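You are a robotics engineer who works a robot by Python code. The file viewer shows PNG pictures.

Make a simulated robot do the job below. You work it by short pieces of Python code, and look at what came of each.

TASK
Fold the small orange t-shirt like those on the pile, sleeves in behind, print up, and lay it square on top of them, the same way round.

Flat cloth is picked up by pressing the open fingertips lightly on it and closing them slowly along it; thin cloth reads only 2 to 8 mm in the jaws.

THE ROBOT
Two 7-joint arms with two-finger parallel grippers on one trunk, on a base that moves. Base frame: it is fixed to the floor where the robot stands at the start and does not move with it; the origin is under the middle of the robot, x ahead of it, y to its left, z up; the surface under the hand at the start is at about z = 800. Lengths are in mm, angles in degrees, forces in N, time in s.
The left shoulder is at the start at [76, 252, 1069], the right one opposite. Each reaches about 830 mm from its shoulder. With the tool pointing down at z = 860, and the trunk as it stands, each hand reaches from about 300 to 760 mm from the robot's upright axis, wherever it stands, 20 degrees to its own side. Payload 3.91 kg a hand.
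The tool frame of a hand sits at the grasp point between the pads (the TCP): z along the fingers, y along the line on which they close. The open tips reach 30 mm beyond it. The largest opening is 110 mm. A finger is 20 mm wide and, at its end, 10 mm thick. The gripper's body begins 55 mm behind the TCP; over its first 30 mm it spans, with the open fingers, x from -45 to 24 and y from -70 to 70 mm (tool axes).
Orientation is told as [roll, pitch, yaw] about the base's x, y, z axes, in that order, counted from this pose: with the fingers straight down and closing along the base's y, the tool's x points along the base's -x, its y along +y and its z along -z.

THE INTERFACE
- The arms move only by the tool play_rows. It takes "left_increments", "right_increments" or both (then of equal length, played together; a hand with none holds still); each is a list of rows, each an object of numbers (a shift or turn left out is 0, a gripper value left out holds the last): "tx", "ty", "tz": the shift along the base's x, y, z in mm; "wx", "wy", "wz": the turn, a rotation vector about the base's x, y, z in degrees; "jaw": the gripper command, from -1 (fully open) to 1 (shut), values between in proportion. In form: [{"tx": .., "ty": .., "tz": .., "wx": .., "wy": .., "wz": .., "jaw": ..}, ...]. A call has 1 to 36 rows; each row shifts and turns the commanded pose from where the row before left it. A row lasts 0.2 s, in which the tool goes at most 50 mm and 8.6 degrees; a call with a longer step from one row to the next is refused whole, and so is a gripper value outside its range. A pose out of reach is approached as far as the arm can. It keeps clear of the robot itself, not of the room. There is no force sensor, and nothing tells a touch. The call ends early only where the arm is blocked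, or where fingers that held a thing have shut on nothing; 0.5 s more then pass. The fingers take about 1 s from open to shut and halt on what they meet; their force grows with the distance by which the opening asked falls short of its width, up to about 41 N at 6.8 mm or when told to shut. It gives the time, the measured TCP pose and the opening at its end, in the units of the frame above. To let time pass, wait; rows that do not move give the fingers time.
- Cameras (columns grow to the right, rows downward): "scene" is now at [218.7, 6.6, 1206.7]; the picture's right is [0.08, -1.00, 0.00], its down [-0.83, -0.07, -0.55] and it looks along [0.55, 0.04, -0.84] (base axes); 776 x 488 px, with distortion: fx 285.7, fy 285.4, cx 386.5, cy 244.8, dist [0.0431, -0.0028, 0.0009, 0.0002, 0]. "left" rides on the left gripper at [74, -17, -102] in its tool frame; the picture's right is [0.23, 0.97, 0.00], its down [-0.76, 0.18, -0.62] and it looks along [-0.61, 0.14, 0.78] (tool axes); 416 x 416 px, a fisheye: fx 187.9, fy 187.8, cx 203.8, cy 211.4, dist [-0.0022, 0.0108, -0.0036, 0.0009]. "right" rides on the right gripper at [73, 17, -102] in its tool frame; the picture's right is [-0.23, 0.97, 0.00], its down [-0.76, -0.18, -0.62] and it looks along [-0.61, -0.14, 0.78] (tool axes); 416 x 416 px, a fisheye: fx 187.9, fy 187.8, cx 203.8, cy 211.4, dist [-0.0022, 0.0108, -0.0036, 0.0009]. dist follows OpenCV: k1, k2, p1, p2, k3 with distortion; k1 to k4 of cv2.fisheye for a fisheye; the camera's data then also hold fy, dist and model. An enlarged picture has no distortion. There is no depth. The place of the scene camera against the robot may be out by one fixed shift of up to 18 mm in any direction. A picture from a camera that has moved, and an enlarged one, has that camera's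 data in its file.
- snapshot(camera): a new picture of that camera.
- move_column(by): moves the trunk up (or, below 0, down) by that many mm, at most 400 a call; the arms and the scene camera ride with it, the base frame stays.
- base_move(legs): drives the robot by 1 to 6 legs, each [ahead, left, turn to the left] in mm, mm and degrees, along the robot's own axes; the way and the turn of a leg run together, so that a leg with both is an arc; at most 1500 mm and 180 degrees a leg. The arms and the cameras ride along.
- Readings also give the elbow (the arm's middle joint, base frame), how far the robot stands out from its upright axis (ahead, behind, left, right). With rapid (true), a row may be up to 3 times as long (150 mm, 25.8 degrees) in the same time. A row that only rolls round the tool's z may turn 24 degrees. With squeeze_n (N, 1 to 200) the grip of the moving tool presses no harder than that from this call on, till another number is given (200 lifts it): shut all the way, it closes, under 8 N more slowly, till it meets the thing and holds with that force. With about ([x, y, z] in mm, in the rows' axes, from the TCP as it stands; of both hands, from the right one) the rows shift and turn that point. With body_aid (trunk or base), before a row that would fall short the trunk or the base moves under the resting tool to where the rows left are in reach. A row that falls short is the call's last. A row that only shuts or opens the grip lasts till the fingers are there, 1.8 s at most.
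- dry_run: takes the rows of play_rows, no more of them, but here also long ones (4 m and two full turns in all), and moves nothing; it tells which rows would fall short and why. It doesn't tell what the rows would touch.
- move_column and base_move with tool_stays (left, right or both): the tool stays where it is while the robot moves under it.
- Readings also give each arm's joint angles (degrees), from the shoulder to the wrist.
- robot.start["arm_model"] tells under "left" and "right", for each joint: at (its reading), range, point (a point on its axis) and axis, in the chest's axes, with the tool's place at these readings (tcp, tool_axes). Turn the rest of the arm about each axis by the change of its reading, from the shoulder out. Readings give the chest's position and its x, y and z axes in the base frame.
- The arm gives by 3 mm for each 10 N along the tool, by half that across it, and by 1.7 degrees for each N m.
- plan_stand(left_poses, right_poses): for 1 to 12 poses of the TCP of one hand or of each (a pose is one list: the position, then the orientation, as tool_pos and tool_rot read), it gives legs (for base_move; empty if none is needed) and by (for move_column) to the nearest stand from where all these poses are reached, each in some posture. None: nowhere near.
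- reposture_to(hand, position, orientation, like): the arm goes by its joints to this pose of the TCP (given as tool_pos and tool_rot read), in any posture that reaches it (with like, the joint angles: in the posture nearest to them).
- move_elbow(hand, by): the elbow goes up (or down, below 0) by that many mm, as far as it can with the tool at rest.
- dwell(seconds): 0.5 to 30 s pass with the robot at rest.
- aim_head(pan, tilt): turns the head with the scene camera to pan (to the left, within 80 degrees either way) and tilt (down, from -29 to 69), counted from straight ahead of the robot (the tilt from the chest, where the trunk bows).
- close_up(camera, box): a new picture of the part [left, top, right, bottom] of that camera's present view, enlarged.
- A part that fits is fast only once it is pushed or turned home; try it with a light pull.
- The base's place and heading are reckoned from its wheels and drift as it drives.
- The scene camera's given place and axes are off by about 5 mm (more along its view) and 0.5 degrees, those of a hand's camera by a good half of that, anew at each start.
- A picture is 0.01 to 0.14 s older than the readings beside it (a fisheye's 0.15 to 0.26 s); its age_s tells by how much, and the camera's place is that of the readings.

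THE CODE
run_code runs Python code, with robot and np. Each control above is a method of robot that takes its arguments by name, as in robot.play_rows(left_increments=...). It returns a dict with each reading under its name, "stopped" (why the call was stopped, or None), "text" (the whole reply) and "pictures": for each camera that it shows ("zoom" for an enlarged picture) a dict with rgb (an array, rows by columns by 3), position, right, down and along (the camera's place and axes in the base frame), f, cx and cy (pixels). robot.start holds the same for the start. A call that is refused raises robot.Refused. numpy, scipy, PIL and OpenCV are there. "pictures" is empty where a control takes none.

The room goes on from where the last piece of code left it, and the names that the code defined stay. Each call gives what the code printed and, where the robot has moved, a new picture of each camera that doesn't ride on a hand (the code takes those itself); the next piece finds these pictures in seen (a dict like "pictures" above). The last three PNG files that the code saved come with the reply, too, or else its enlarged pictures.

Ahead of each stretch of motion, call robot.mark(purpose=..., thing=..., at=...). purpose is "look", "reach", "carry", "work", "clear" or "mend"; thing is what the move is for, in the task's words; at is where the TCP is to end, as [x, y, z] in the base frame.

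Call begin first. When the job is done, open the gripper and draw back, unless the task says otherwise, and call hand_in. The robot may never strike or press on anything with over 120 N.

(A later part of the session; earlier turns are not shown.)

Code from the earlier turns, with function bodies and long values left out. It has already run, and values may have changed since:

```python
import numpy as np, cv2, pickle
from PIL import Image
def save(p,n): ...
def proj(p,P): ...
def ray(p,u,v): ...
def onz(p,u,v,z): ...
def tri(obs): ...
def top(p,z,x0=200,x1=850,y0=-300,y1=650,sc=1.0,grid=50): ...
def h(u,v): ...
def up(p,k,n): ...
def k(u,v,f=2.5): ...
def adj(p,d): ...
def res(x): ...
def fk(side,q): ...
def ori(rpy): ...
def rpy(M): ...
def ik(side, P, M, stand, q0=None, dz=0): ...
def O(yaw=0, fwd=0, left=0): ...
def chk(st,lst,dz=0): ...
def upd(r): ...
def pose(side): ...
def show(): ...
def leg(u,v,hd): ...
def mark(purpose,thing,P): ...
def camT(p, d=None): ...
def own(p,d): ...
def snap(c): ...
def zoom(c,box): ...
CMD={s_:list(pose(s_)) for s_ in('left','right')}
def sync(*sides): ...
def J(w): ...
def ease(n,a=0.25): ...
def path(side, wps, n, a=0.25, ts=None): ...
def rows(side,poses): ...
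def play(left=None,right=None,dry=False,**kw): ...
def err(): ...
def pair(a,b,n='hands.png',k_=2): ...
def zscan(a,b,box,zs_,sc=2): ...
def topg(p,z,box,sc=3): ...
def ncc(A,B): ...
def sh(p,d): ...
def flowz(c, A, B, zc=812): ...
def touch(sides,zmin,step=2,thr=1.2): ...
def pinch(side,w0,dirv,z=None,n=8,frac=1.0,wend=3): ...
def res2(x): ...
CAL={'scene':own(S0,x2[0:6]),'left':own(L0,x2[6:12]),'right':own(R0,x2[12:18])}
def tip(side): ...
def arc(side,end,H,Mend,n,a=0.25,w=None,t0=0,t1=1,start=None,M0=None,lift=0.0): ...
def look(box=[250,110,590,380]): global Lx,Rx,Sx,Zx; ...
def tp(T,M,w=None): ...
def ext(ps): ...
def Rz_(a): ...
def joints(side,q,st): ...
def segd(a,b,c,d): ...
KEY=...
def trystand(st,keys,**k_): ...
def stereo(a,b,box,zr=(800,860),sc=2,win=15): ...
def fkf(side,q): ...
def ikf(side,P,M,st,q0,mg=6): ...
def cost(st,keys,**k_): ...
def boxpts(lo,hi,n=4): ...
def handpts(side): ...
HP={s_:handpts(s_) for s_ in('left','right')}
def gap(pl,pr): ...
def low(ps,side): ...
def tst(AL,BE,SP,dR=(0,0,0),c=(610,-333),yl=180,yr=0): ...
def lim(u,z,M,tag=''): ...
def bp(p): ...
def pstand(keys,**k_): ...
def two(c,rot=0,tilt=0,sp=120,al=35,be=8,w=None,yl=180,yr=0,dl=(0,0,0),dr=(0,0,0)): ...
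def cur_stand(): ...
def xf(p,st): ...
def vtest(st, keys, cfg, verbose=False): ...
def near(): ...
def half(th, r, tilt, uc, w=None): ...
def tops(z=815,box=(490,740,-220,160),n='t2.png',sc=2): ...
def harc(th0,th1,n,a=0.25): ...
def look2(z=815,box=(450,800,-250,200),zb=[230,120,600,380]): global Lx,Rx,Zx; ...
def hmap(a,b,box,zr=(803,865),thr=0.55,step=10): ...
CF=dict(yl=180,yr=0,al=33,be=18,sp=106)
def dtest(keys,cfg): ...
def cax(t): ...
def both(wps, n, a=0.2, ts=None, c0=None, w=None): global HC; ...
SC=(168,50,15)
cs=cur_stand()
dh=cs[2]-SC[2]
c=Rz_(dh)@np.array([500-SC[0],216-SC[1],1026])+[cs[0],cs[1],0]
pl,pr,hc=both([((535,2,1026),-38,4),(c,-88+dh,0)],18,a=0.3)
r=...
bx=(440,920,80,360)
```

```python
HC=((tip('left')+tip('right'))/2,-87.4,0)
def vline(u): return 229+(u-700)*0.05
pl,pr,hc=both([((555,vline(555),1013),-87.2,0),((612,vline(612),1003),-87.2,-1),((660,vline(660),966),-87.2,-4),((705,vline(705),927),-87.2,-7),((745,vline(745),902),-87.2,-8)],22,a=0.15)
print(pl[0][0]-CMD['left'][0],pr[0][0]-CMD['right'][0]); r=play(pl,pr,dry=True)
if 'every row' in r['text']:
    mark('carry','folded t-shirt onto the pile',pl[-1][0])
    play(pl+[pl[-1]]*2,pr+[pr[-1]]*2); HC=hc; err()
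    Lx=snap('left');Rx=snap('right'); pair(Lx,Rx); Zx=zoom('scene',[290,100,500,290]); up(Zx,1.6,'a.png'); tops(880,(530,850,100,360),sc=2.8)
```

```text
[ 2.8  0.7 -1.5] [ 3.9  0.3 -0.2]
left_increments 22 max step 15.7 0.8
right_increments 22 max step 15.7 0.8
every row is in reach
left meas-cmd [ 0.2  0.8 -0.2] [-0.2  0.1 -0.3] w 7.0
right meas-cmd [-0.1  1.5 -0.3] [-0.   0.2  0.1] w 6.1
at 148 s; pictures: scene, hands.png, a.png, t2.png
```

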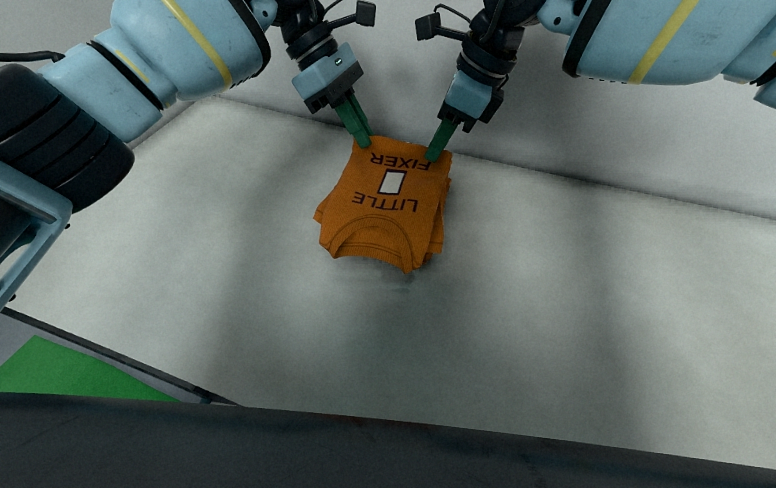

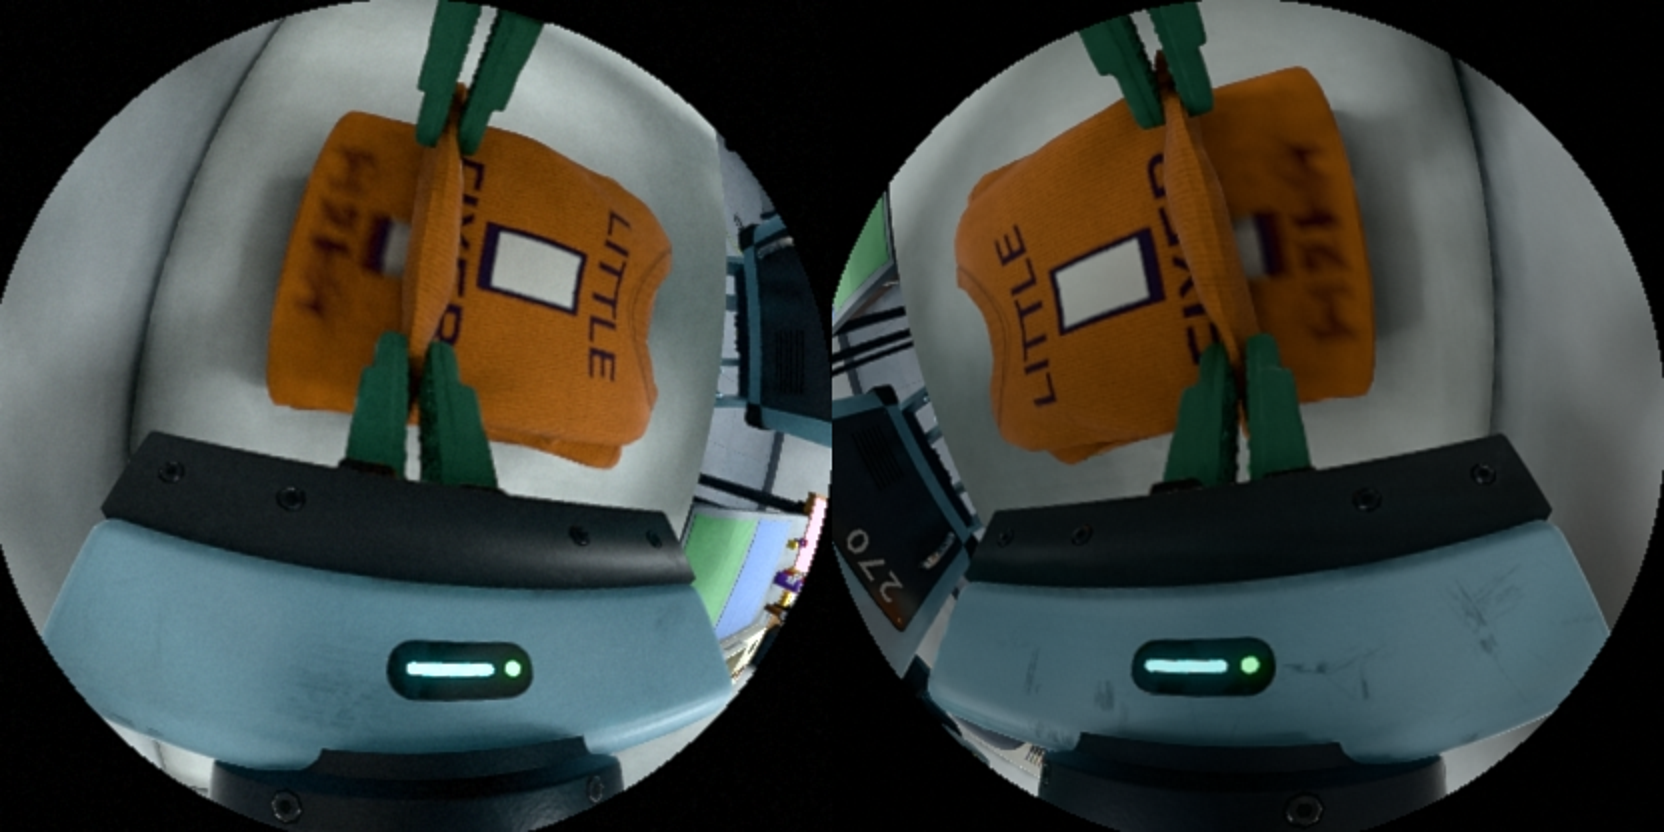

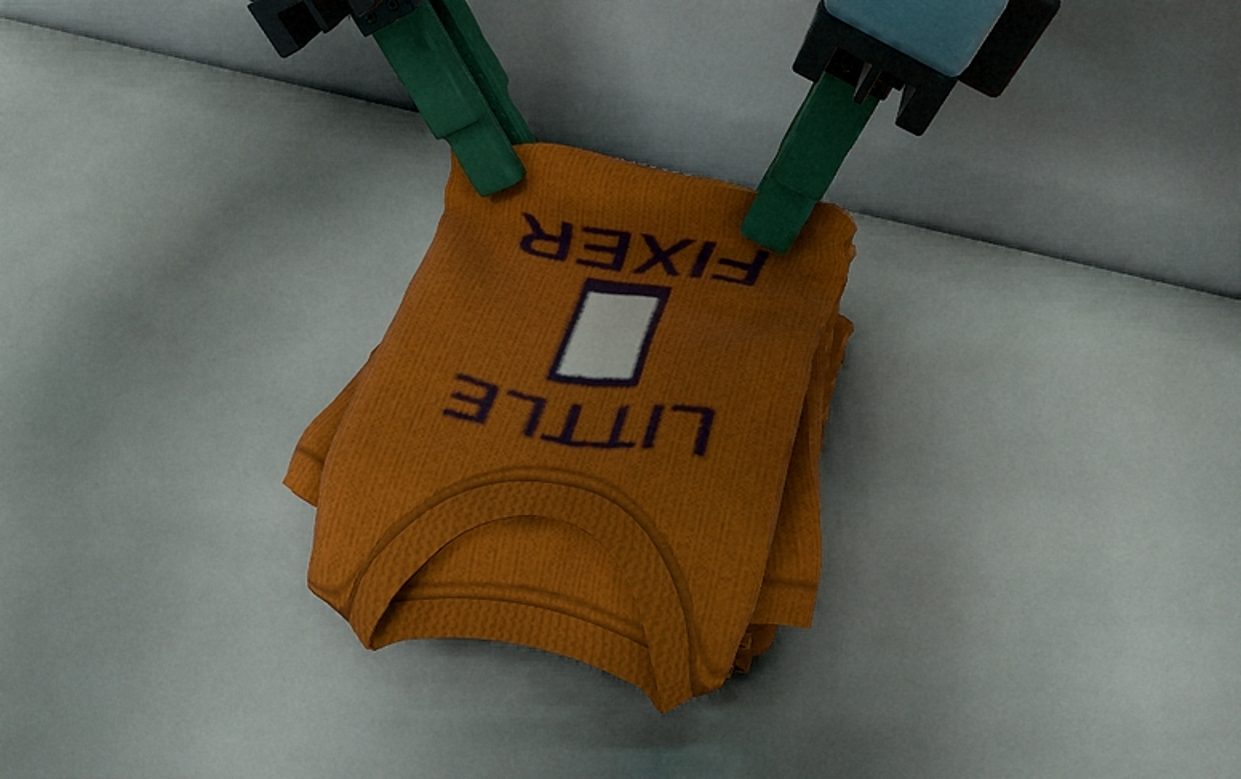

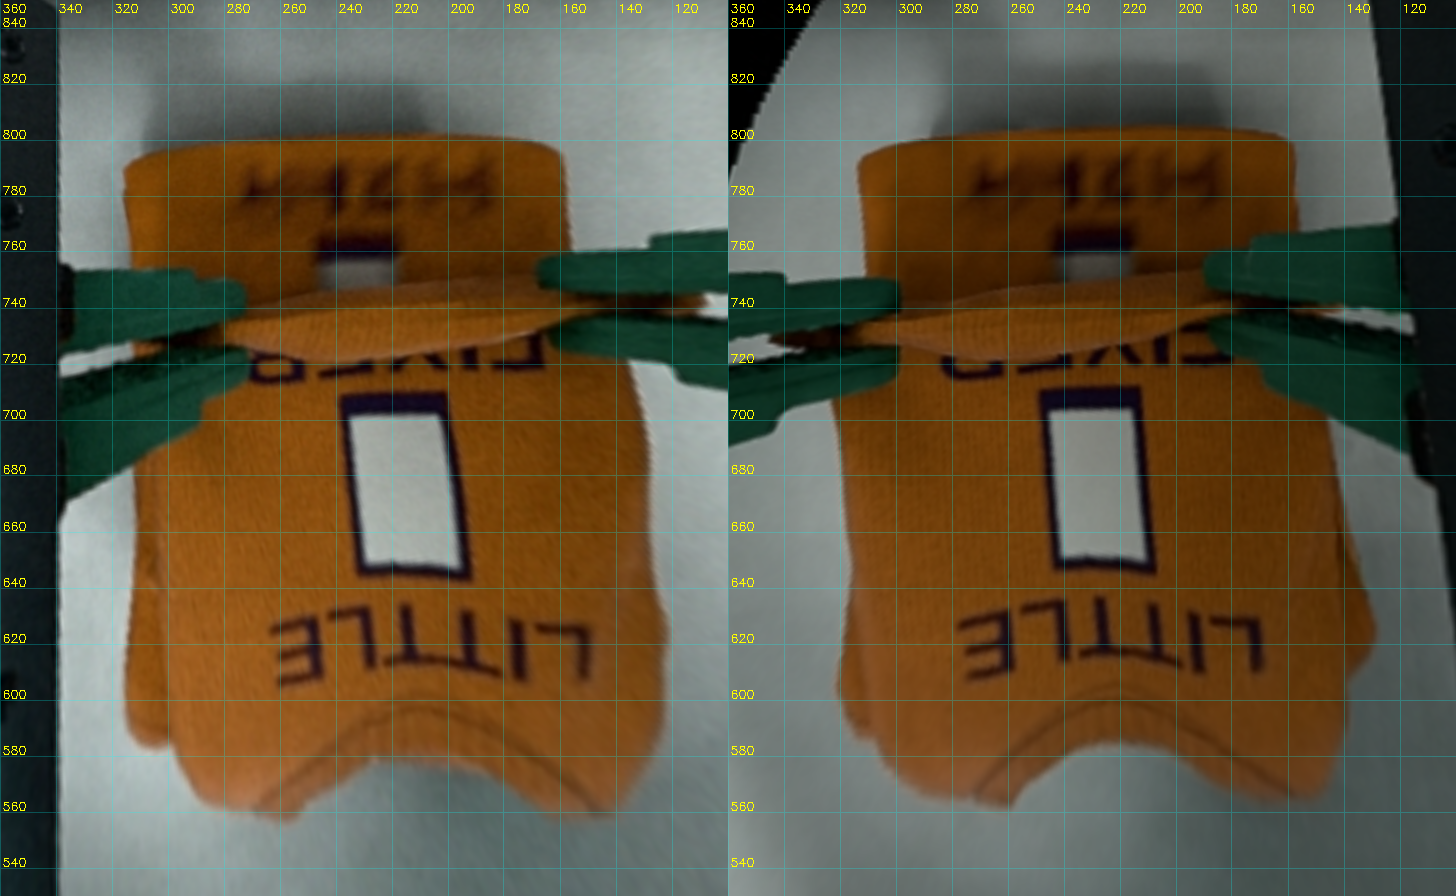

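```python
zb=zoom('left',[190,50,350,250]); zc=zoom('right',[50,30,210,245]); 
Image.fromarray(np.hstack([zb['rgb'],zc['rgb']])).resize((1664,832),Image.BICUBIC).save('b.png')
Zs=camT(Zx,CAL['scene'])
hmap(Zs,camT(zb,CAL['left']),(570,750,130,320),zr=(860,925),step=10,thr=.6)
```

```text
v   [320 310 300 290 280 270 260 250 240 230 220 210 200 190 180 170 160 150 140]
750 [ -1  -1  -1  64  -1  -1 115 114 113 113 111 112  -1  65  -1  -1  -1  -1 118]
740 [112  -1  -1  -1 114  -1  -1  82  -1  -1  -1  -1  -1  -1  -1  -1  -1  -1 118]
730 [-1 -1 -1 -1 -1 -1 94 67 96 -1 -1 -1 -1 95 -1 -1 -1 -1 -1]
720 [-1 -1 -1 -1 -1 -1 91 90 90 -1 -1 -1 -1 96 -1 -1 -1 -1 -1]
710 [-1 -1 -1 -1 -1 84 84 -1 84 84 86 -1 -1 -1 90 -1 -1 -1 -1]
700 [-1 -1 -1 -1 -1 -1 -1 88 -1 84 86 -1 94 -1 -1 -1 -1 -1 -1]
690 [ -1  -1  -1  -1  -1  -1  -1  89  89  89 123  95  95  -1  -1 123  -1  -1  -1]
680 [-1 -1 -1 -1 -1 -1 -1 89 89 89 95 96 97 -1 -1 -1 -1 -1 -1]
670 [-1 -1 -1 -1 -1 -1 -1 90 90 90 -1 97 97 -1 -1 -1 -1 -1 -1]
660 [-1 -1 -1 -1 -1 -1 -1 90 91 -1 -1 -1 97 -1 -1 -1 -1 -1 93]
650 [ -1  -1  -1  -1  -1  -1  -1  -1  -1  68  68  -1 114  81  -1  -1  -1  -1  -1]
640 [ 74  -1  87  -1  -1  92  91  -1  88  69  69  -1  -1  -1  -1  -1 103  -1  -1]
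630 [ 75  -1  -1  -1  -1  92  91  93  -1  92  92  -1  96 100 102 102  -1  -1  -1]
620 [75 -1 91 -1 -1 92 91 91 91 -1 -1 -1 -1 -1 -1 -1 -1 -1 -1]
610 [-1 -1 89 -1 -1 -1 91 91 -1 -1 88 -1 -1 -1 -1 -1 -1 -1 -1]
600 [-1 -1 87 -1 -1 -1 -1 -1 -1 -1 -1 -1 -1 91 92 -1 -1 -1 63]
590 [79 80 -1 -1 -1 -1 -1 -1 88 -1 -1 -1 -1 -1 92 91 -1 -1 -1]
580 [-1 -1 -1 -1 -1 -1 -1 -1 -1 -1 -1 -1 -1 -1 -1 89 -1 -1 -1]
at 148 s; pictures: b.png
```

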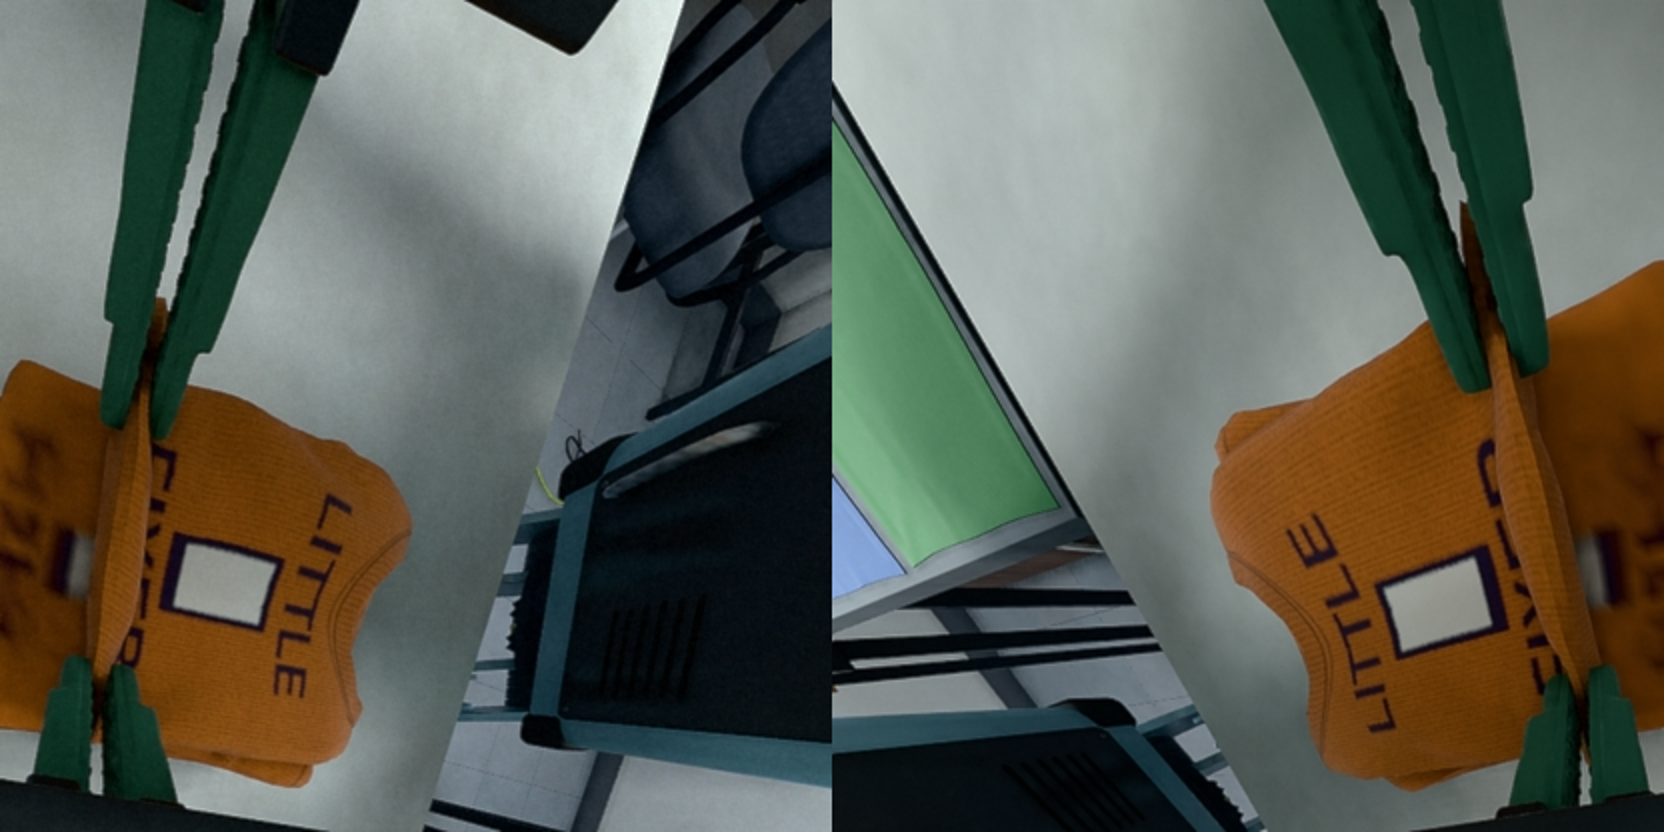

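```python
pl,pr,hc=both([((783,vline(783)+1,897),-87.4,-5)],7,a=0.3)
print((HP['left']@pl[-1][1].T+pl[-1][0]).max(0),(HP['right']@pr[-1][1].T+pr[-1][0]).max(0)); r=play(pl,pr,dry=True)
def look3():
    global Lx,Rx,Zx
    Lx=snap('left');Rx=snap('right'); pair(Lx,Rx); Zx=zoom('scene',[290,100,500,290]); up(Zx,1.6,'a.png'); tops(888,(530,850,100,360),sc=2.8)
if 'every row' in r['text']:
    mark('carry','folded t-shirt onto the pile',pl[-1][0])
    play(pl+[pl[-1]],pr+[pr[-1]]); HC=hc; err(); look3()
```

```text
[ 857.2  473.7 1150.5] [ 871.9  241.1 1171. ]
left_increments 7 max step 7.2 0.6
right_increments 7 max step 7.0 0.6
every row is in reach
left meas-cmd [-0.   0.9  0.7] [-0.3  0.3  0.2] w 7.0
right meas-cmd [0.4 1.  0.3] [-0.1  0.2 -0. ] w 6.1
at 150 s; pictures: scene, hands.png, a.png, t2.png
```

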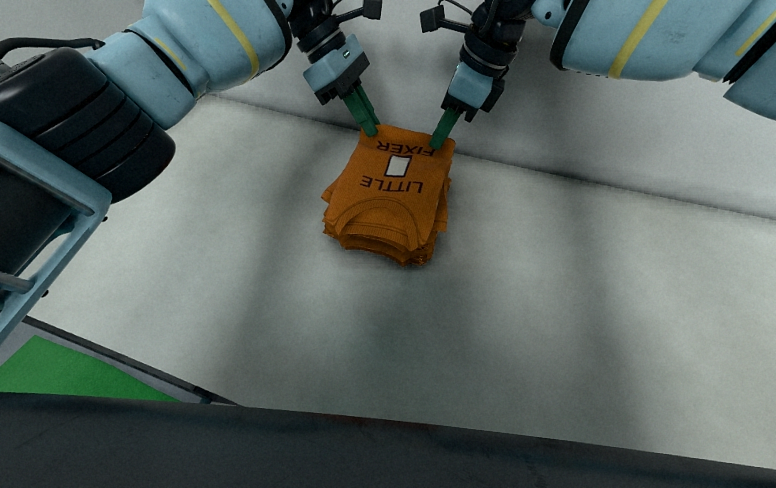

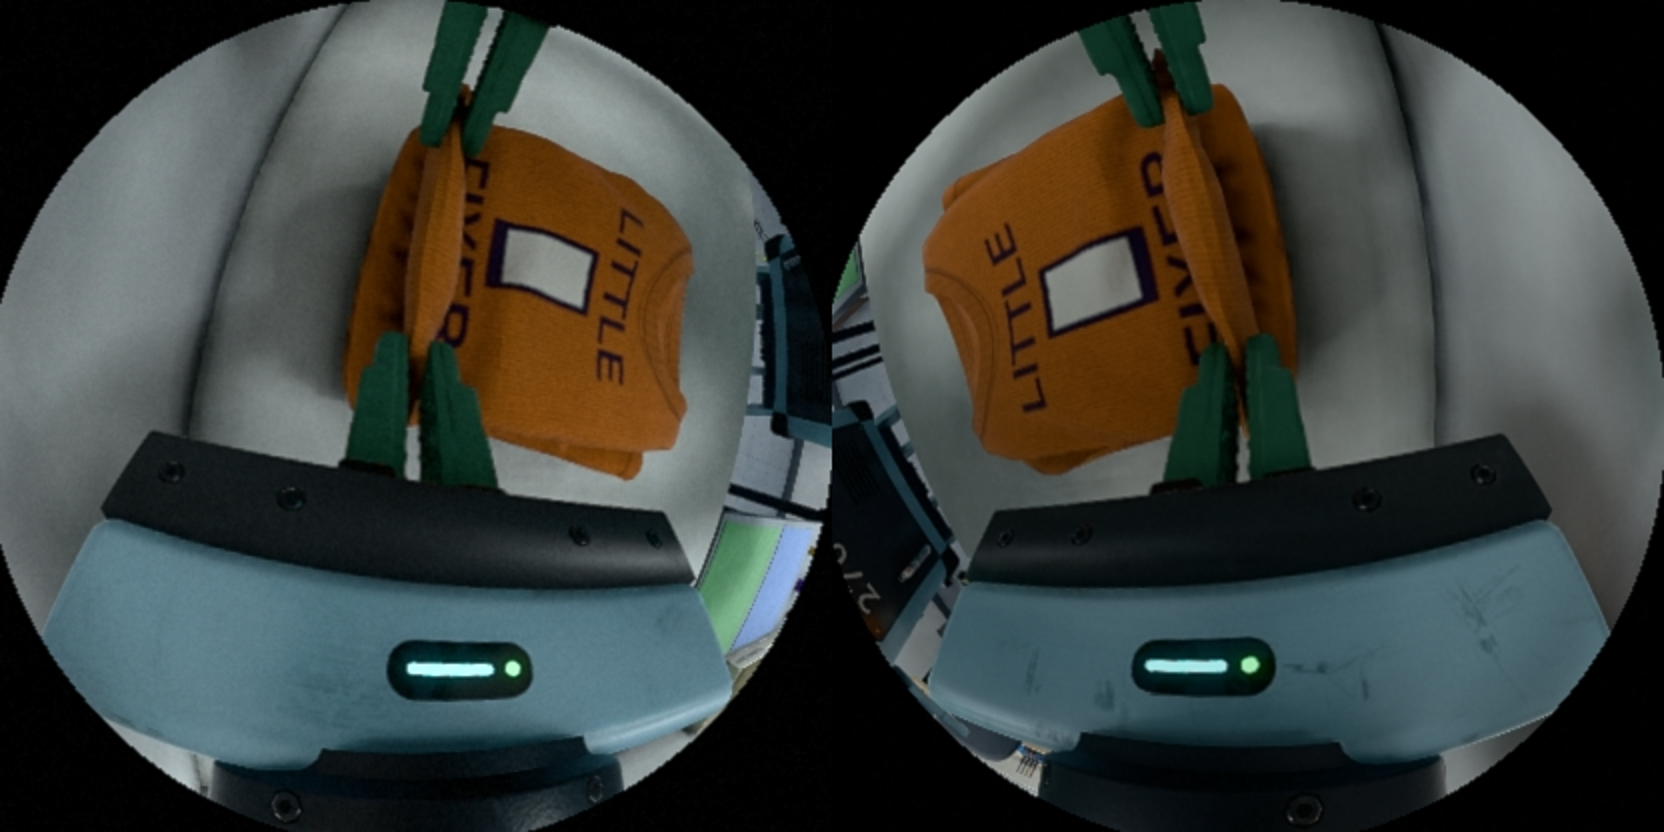

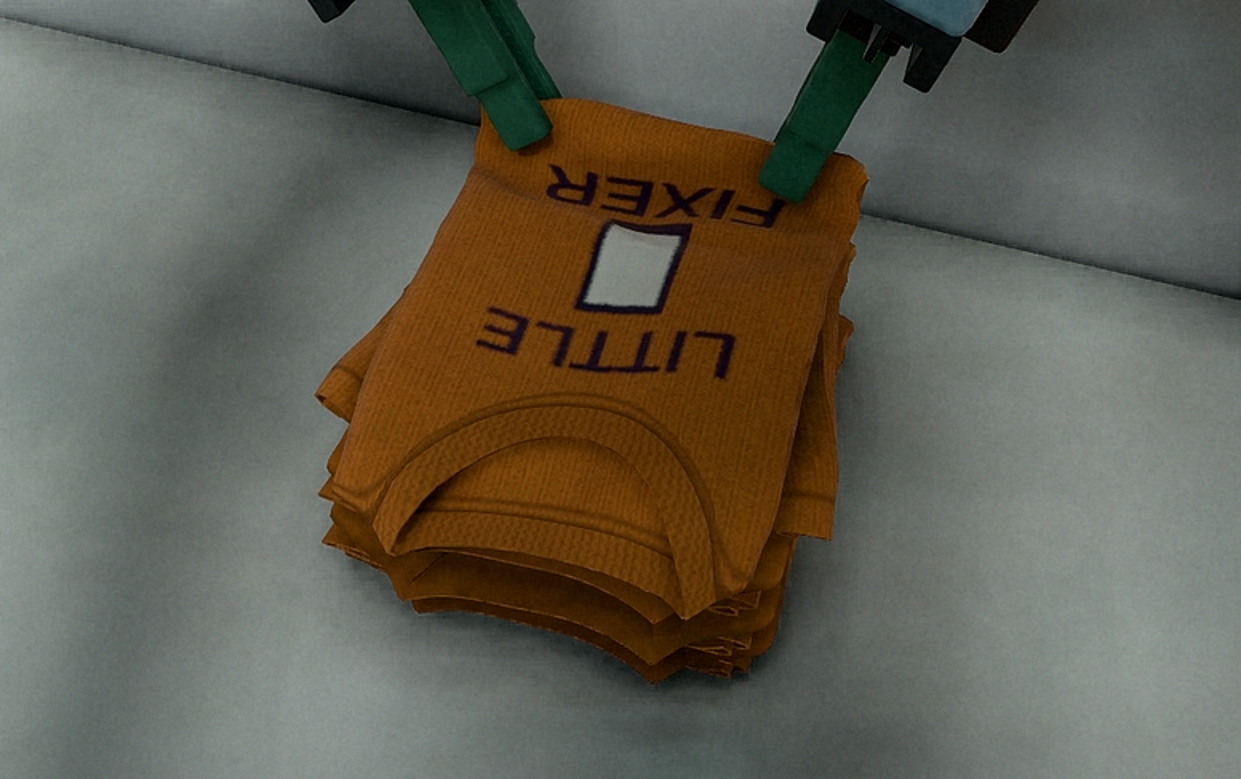

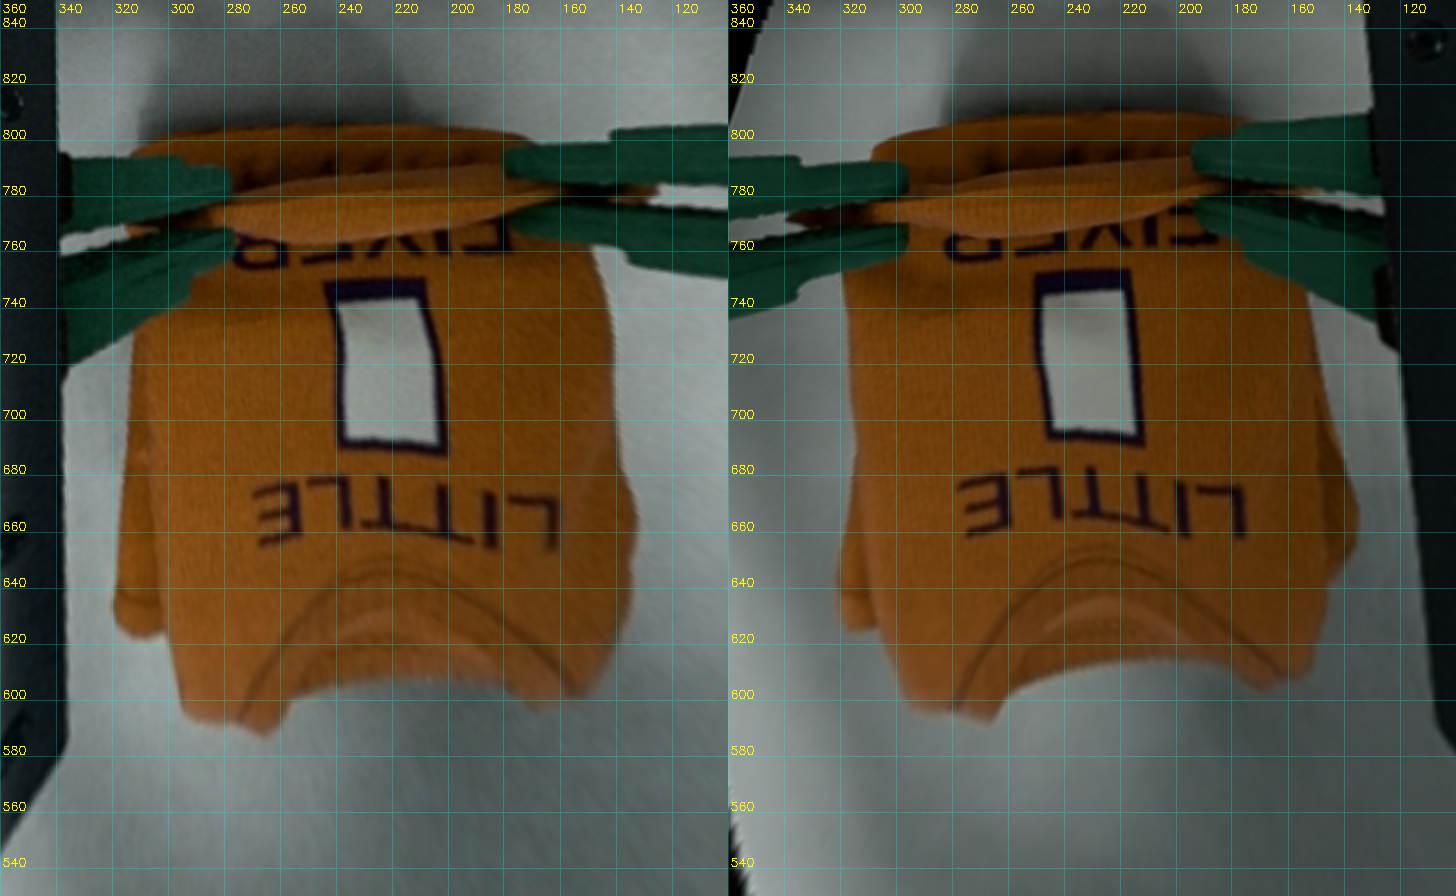

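```python
show()
print(HC, CF)
look3()
```

```text
left [780.  303.6 922.3] z [-0.05, -0.55, -0.83] rpyT [ 6.3 33.1 96.2] w 7.0 [116.9, 11.2, -71.3, 38.6, -73.4, 93.3, -72.5]
right [790.7 173.9 926.2] z [-0.1, 0.3, -0.95] rpyT [ -5.5  17.8 -89.1] w 6.1 [128.6, 14.4, -96.0, 61.0, -68.3, 76.8, -31.8]
base T [167.9  43.2] 15.8 t 149.5 stopped None chest [182.9, 144.1, 1080.0]
(array([783. , 234.2, 897. ]), np.float64(-87.4), np.float64(-5.0)) {'yl': 180, 'yr': 0, 'al': 33, 'be': 18, 'sp': 106}
at 151 s; pictures: hands.png, a.png, t2.png
```

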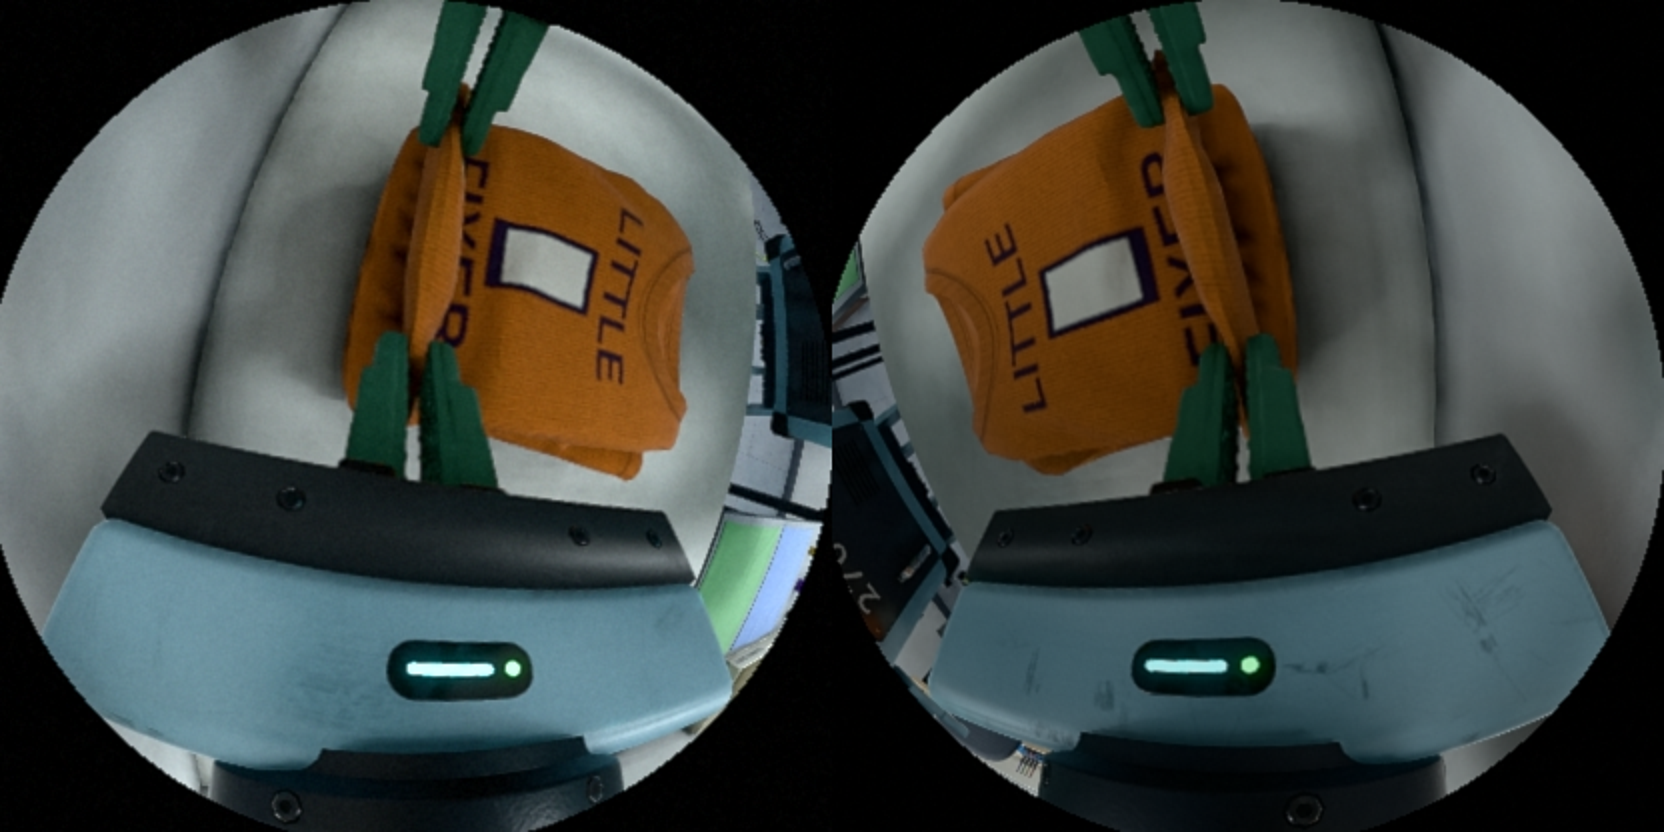

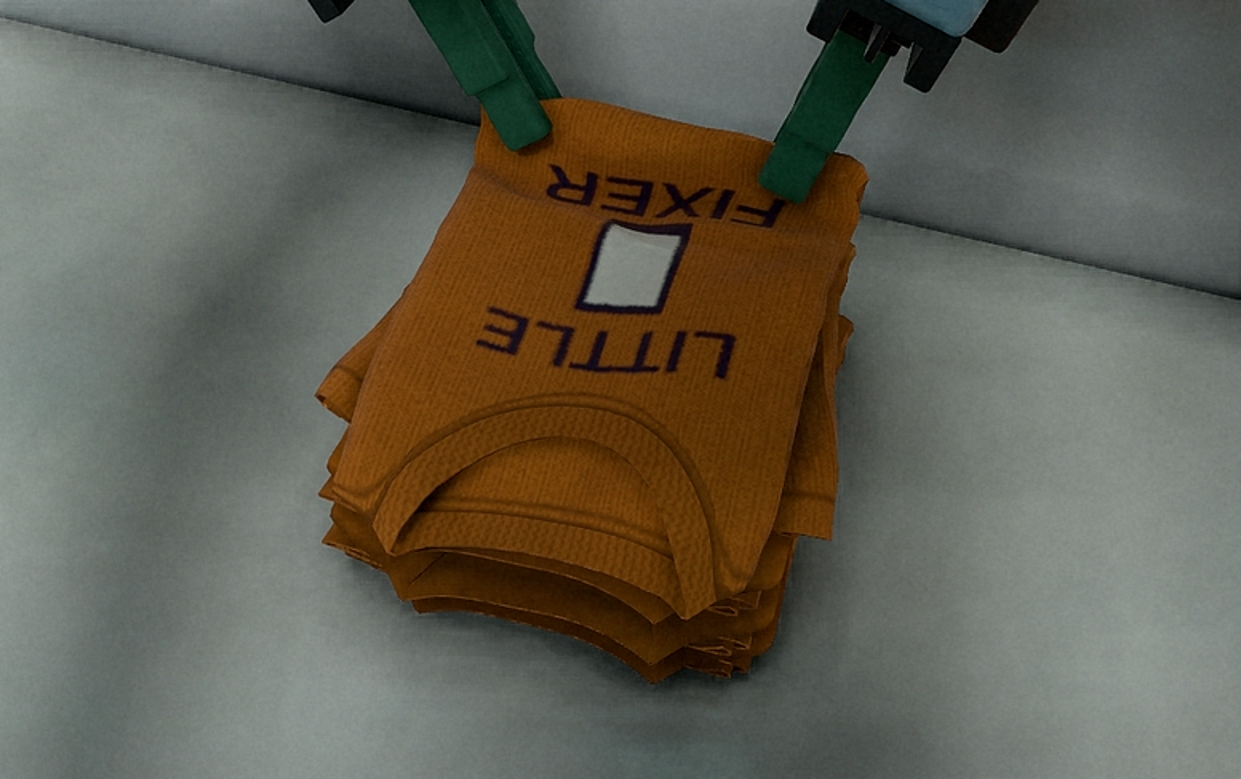

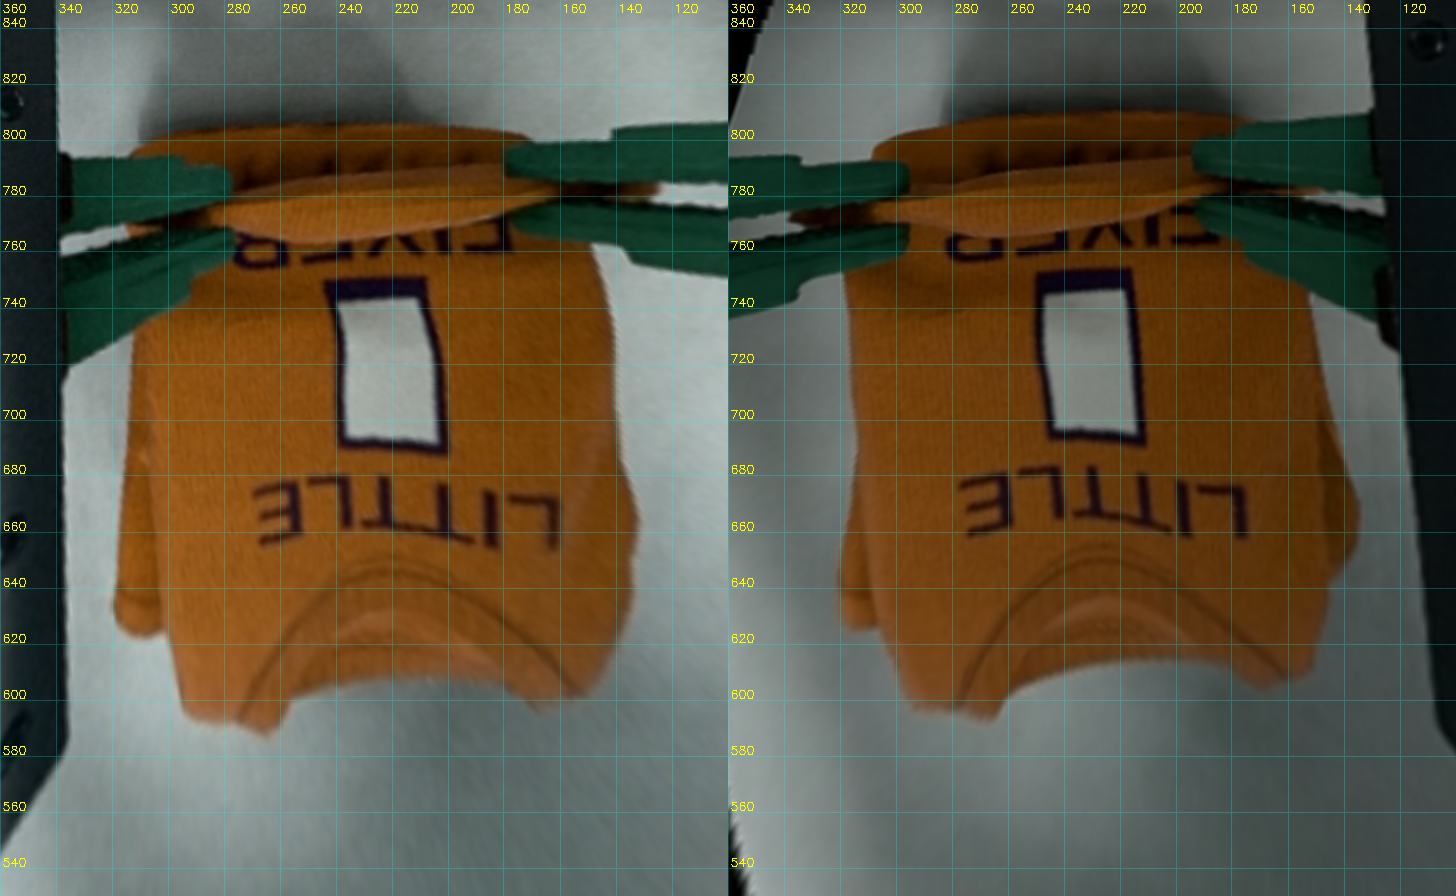

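```python
def ext(pl,pr):
    return [np.round(np.max([(HP[s]@M.T+P).max(0)[0] for P,M,_ in ps]),0) for s,ps in(('left',pl),('right',pr))]
for u,z,t in [(795,897,3),(800,897,6),(806,897,10),(812,898,14)]:
    pl,pr,hc=both([((u,vline(u) if False else 234.8,z),-87.4,t)],7,a=0.3,w=30)
    print(u,z,t,ext(pl,pr),gap(pl,pr))
    r=play(pl,pr,dry=True)
```

```text
795 897 3 [np.float64(857.0), np.float64(872.0)] [32. 32. 32. 32. 32. 32. 32.]
left_increments 7 max step 1.6 1.5
right_increments 7 max step 1.5 1.5
every row is in reach
800 897 6 [np.float64(857.0), np.float64(872.0)] [32. 32. 32. 32. 32. 32. 32.]
left_increments 7 max step 2.3 2.1
right_increments 7 max step 2.2 2.1
every row is in reach
806 897 10 [np.float64(858.0), np.float64(871.0)] [32. 32. 32. 32. 32. 32. 32.]
left_increments 7 max step 3.2 2.9
right_increments 7 max step 3.0 2.9
every row is in reach
812 898 14 [np.float64(860.0), np.float64(871.0)] [32. 32. 32. 32. 32. 32. 32.]
left_increments 7 max step 4.0 3.6
right_increments 7 max step 3.8 3.6
every row is in reach
at 151 s; pictures: scene
```

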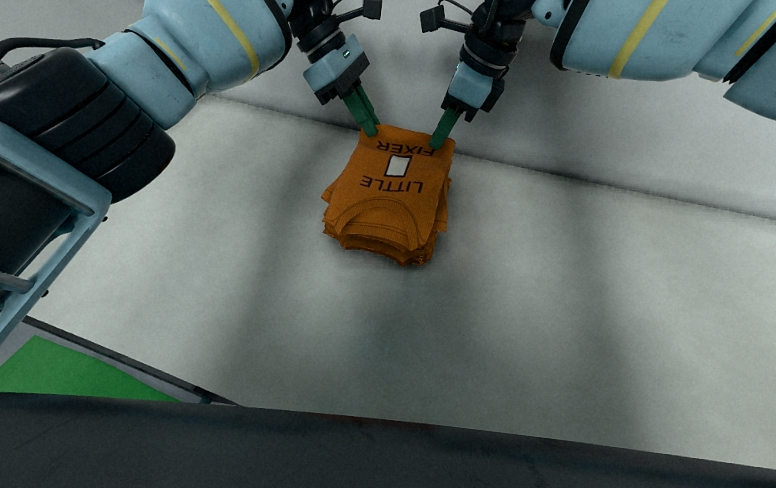

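```python
pl,pr,hc=both([((803,235,897),-87.4,8)],8,a=0.35,w=34)
pl+=pl[-1:];pr+=pr[-1:]
mark('clear','small orange t-shirt',pr[-1][0])
r=play(pl,pr); HC=hc; show(); look3()
```

```text
left [794.3 305.1 921.5] z [0.14, -0.54, -0.83] rpyT [-9.6 32.5 87.2] w 34.2 [114.6, 17.4, -70.4, 51.9, -77.6, 81.2, -73.3]
right [804.8 174.3 925.9] z [0.11, 0.32, -0.94] rpyT [  8.2  18.  -84.9] w 33.9 [131.8, 17.3, -100.8, 70.5, -77.4, 66.2, -26.7]
base T [167.9  43.2] 15.8 t 153.3 stopped None chest [182.9, 144.2, 1080.0]
at 154 s; pictures: scene, hands.png, a.png, t2.png
```

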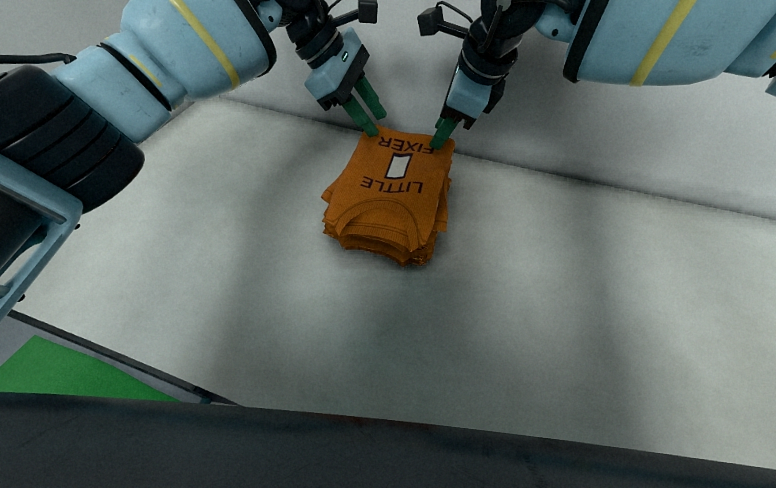

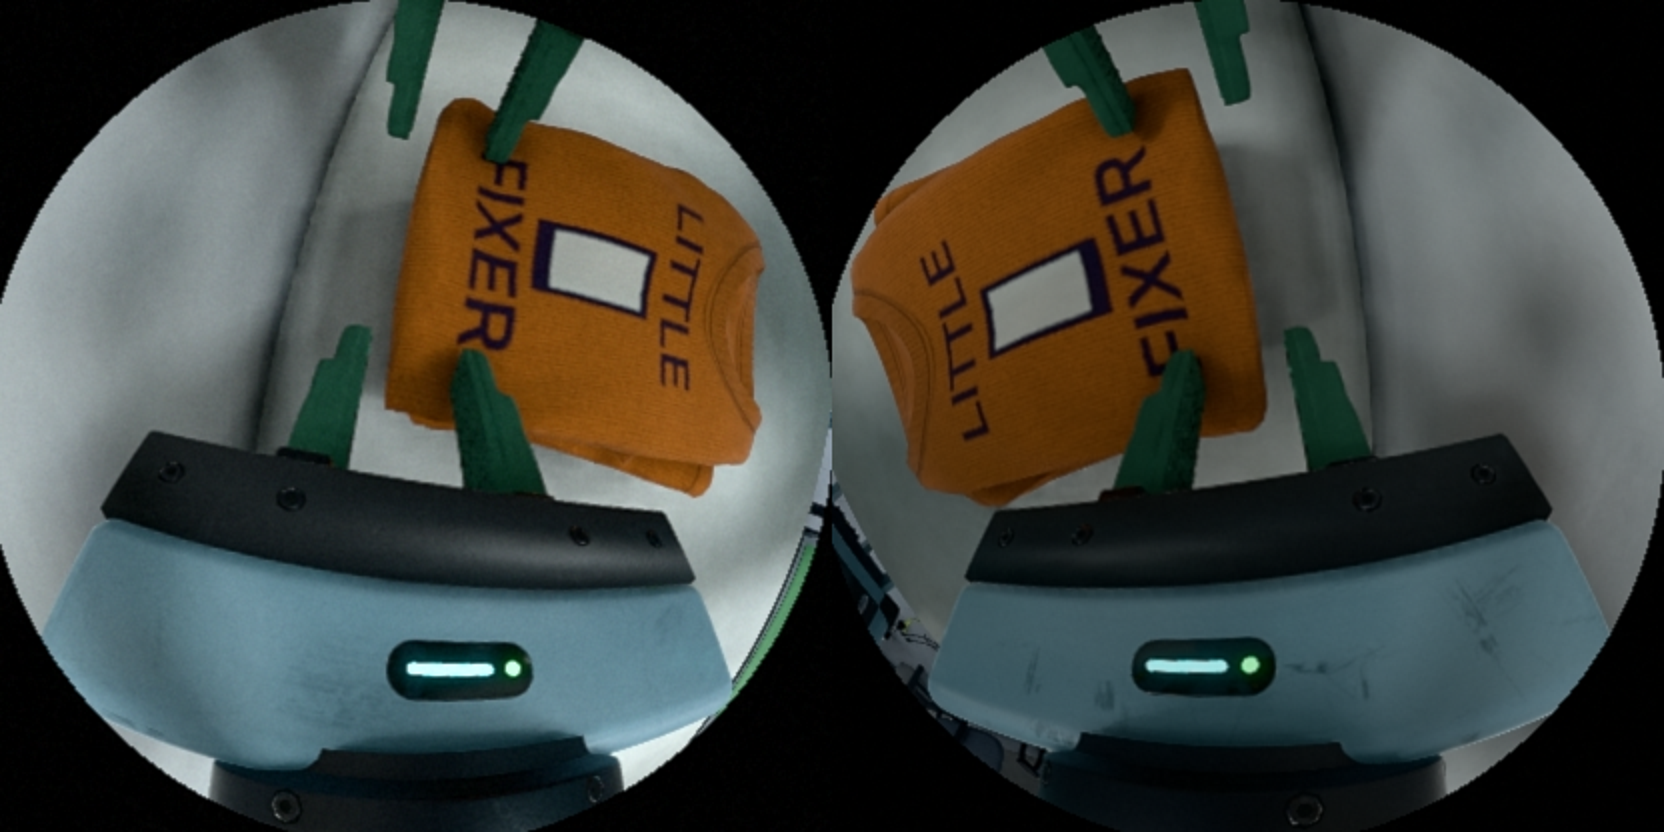

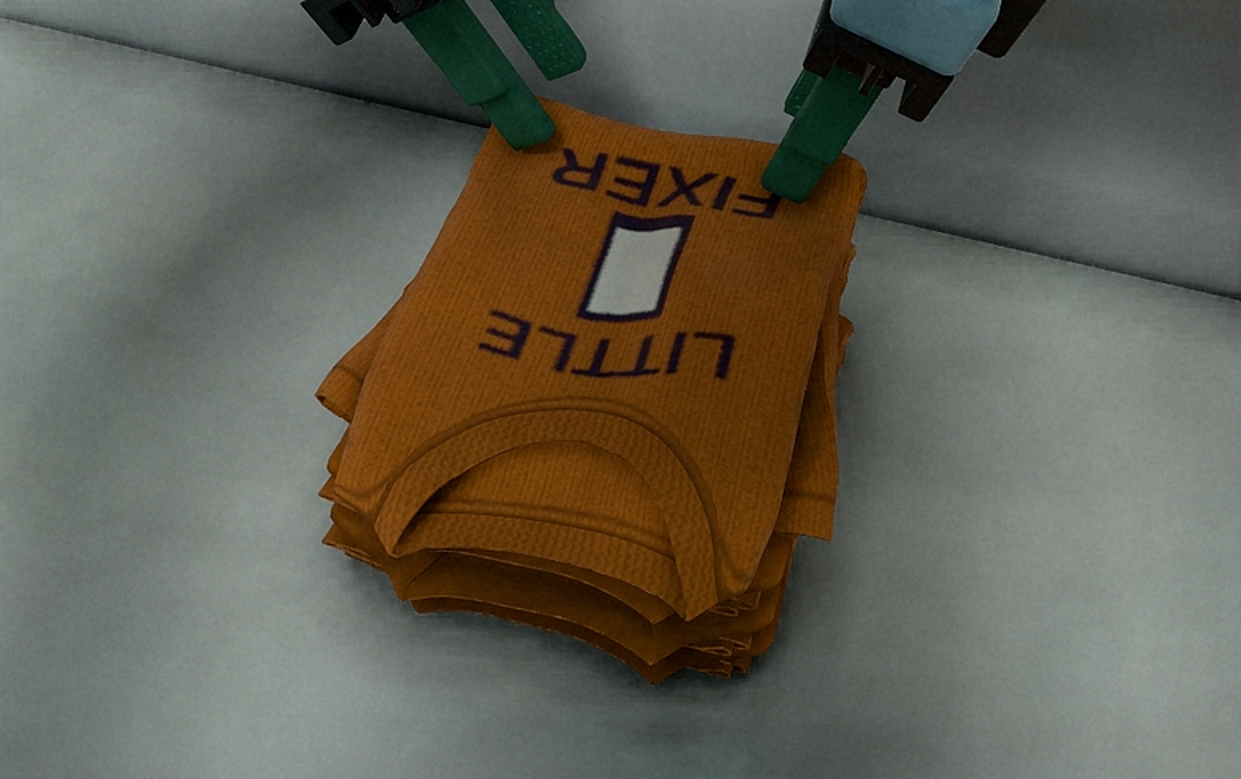

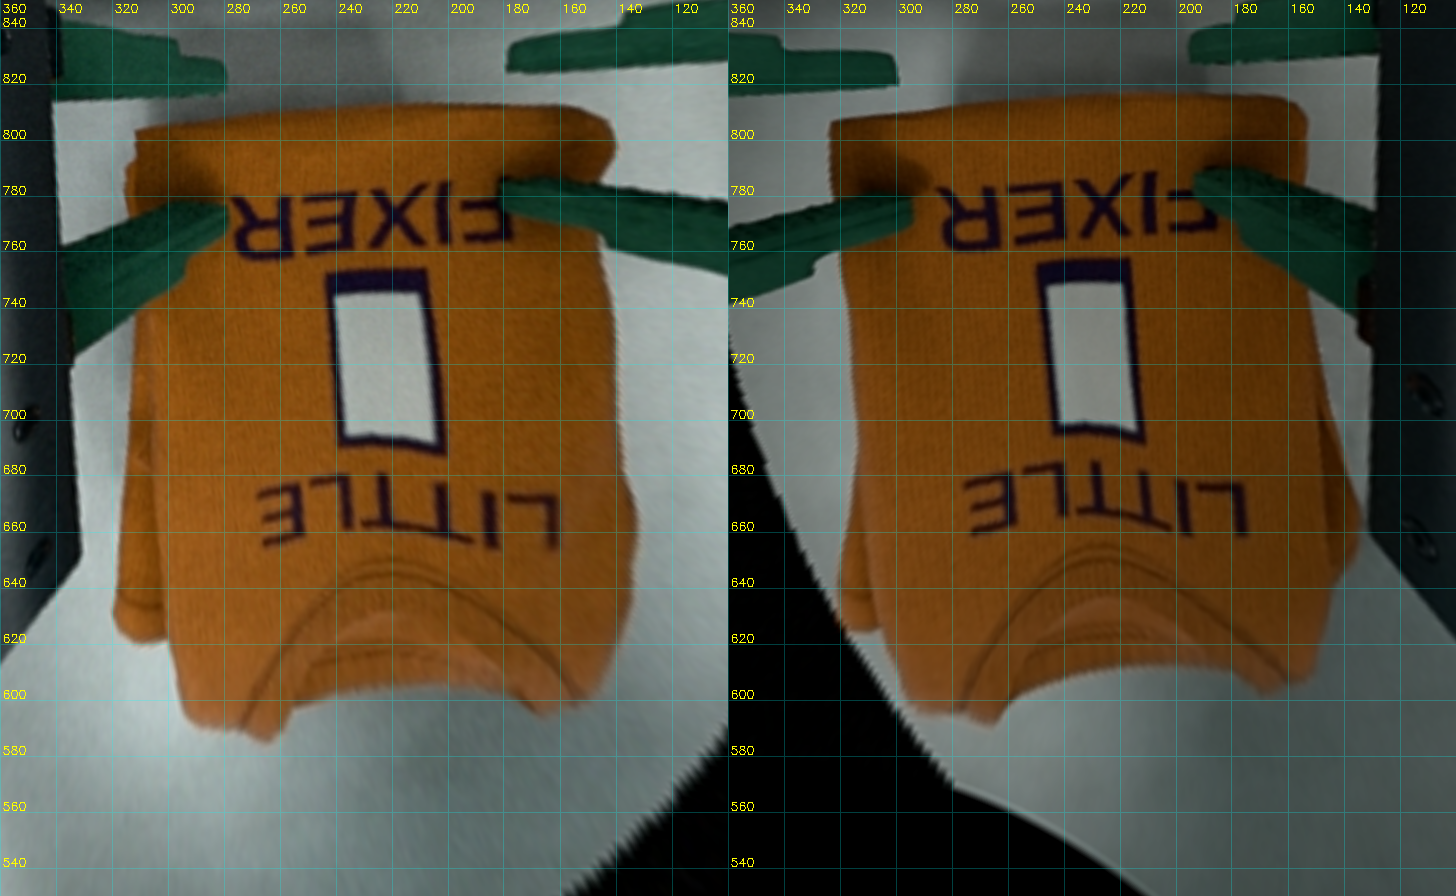

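```python
def retreat(side,dv,u1,z1,w):
    P,M=CMD[side]
    return path(side,[(P+[-2,0,25],M,34),(P+[-25,dv*0.35,60],M,w),(np.array([u1,P[1]+dv,z1]),M,w)],9,a=0.3)
pl=retreat('left',45,690,1020,70); pr=retreat('right',-45,700,1020,70)
print(ext(pl,pr),gap(pl,pr)); r=play(pl,pr,dry=True)
print([p[2] for p in pl])
for s,ps in(('left',pl),('right',pr)):
    print([int((HP[s]@M.T+P).min(0)[2]) for P,M,_ in ps])
```

```text
[np.float64(857.0), np.float64(870.0)] [ 32.  32.  42.  62.  78.  93. 108. 118. 121.]
left_increments 9 max step 25.1 0.0
right_increments 9 max step 24.8 0.0
every row is in reach
[34, 34, 70, 70, 70, 70, 70, 70, 70]
[939, 954, 975, 992, 1005, 1017, 1026, 1030, 1031]
[960, 975, 996, 1013, 1025, 1036, 1044, 1047, 1048]
at 155 s; pictures: scene
```

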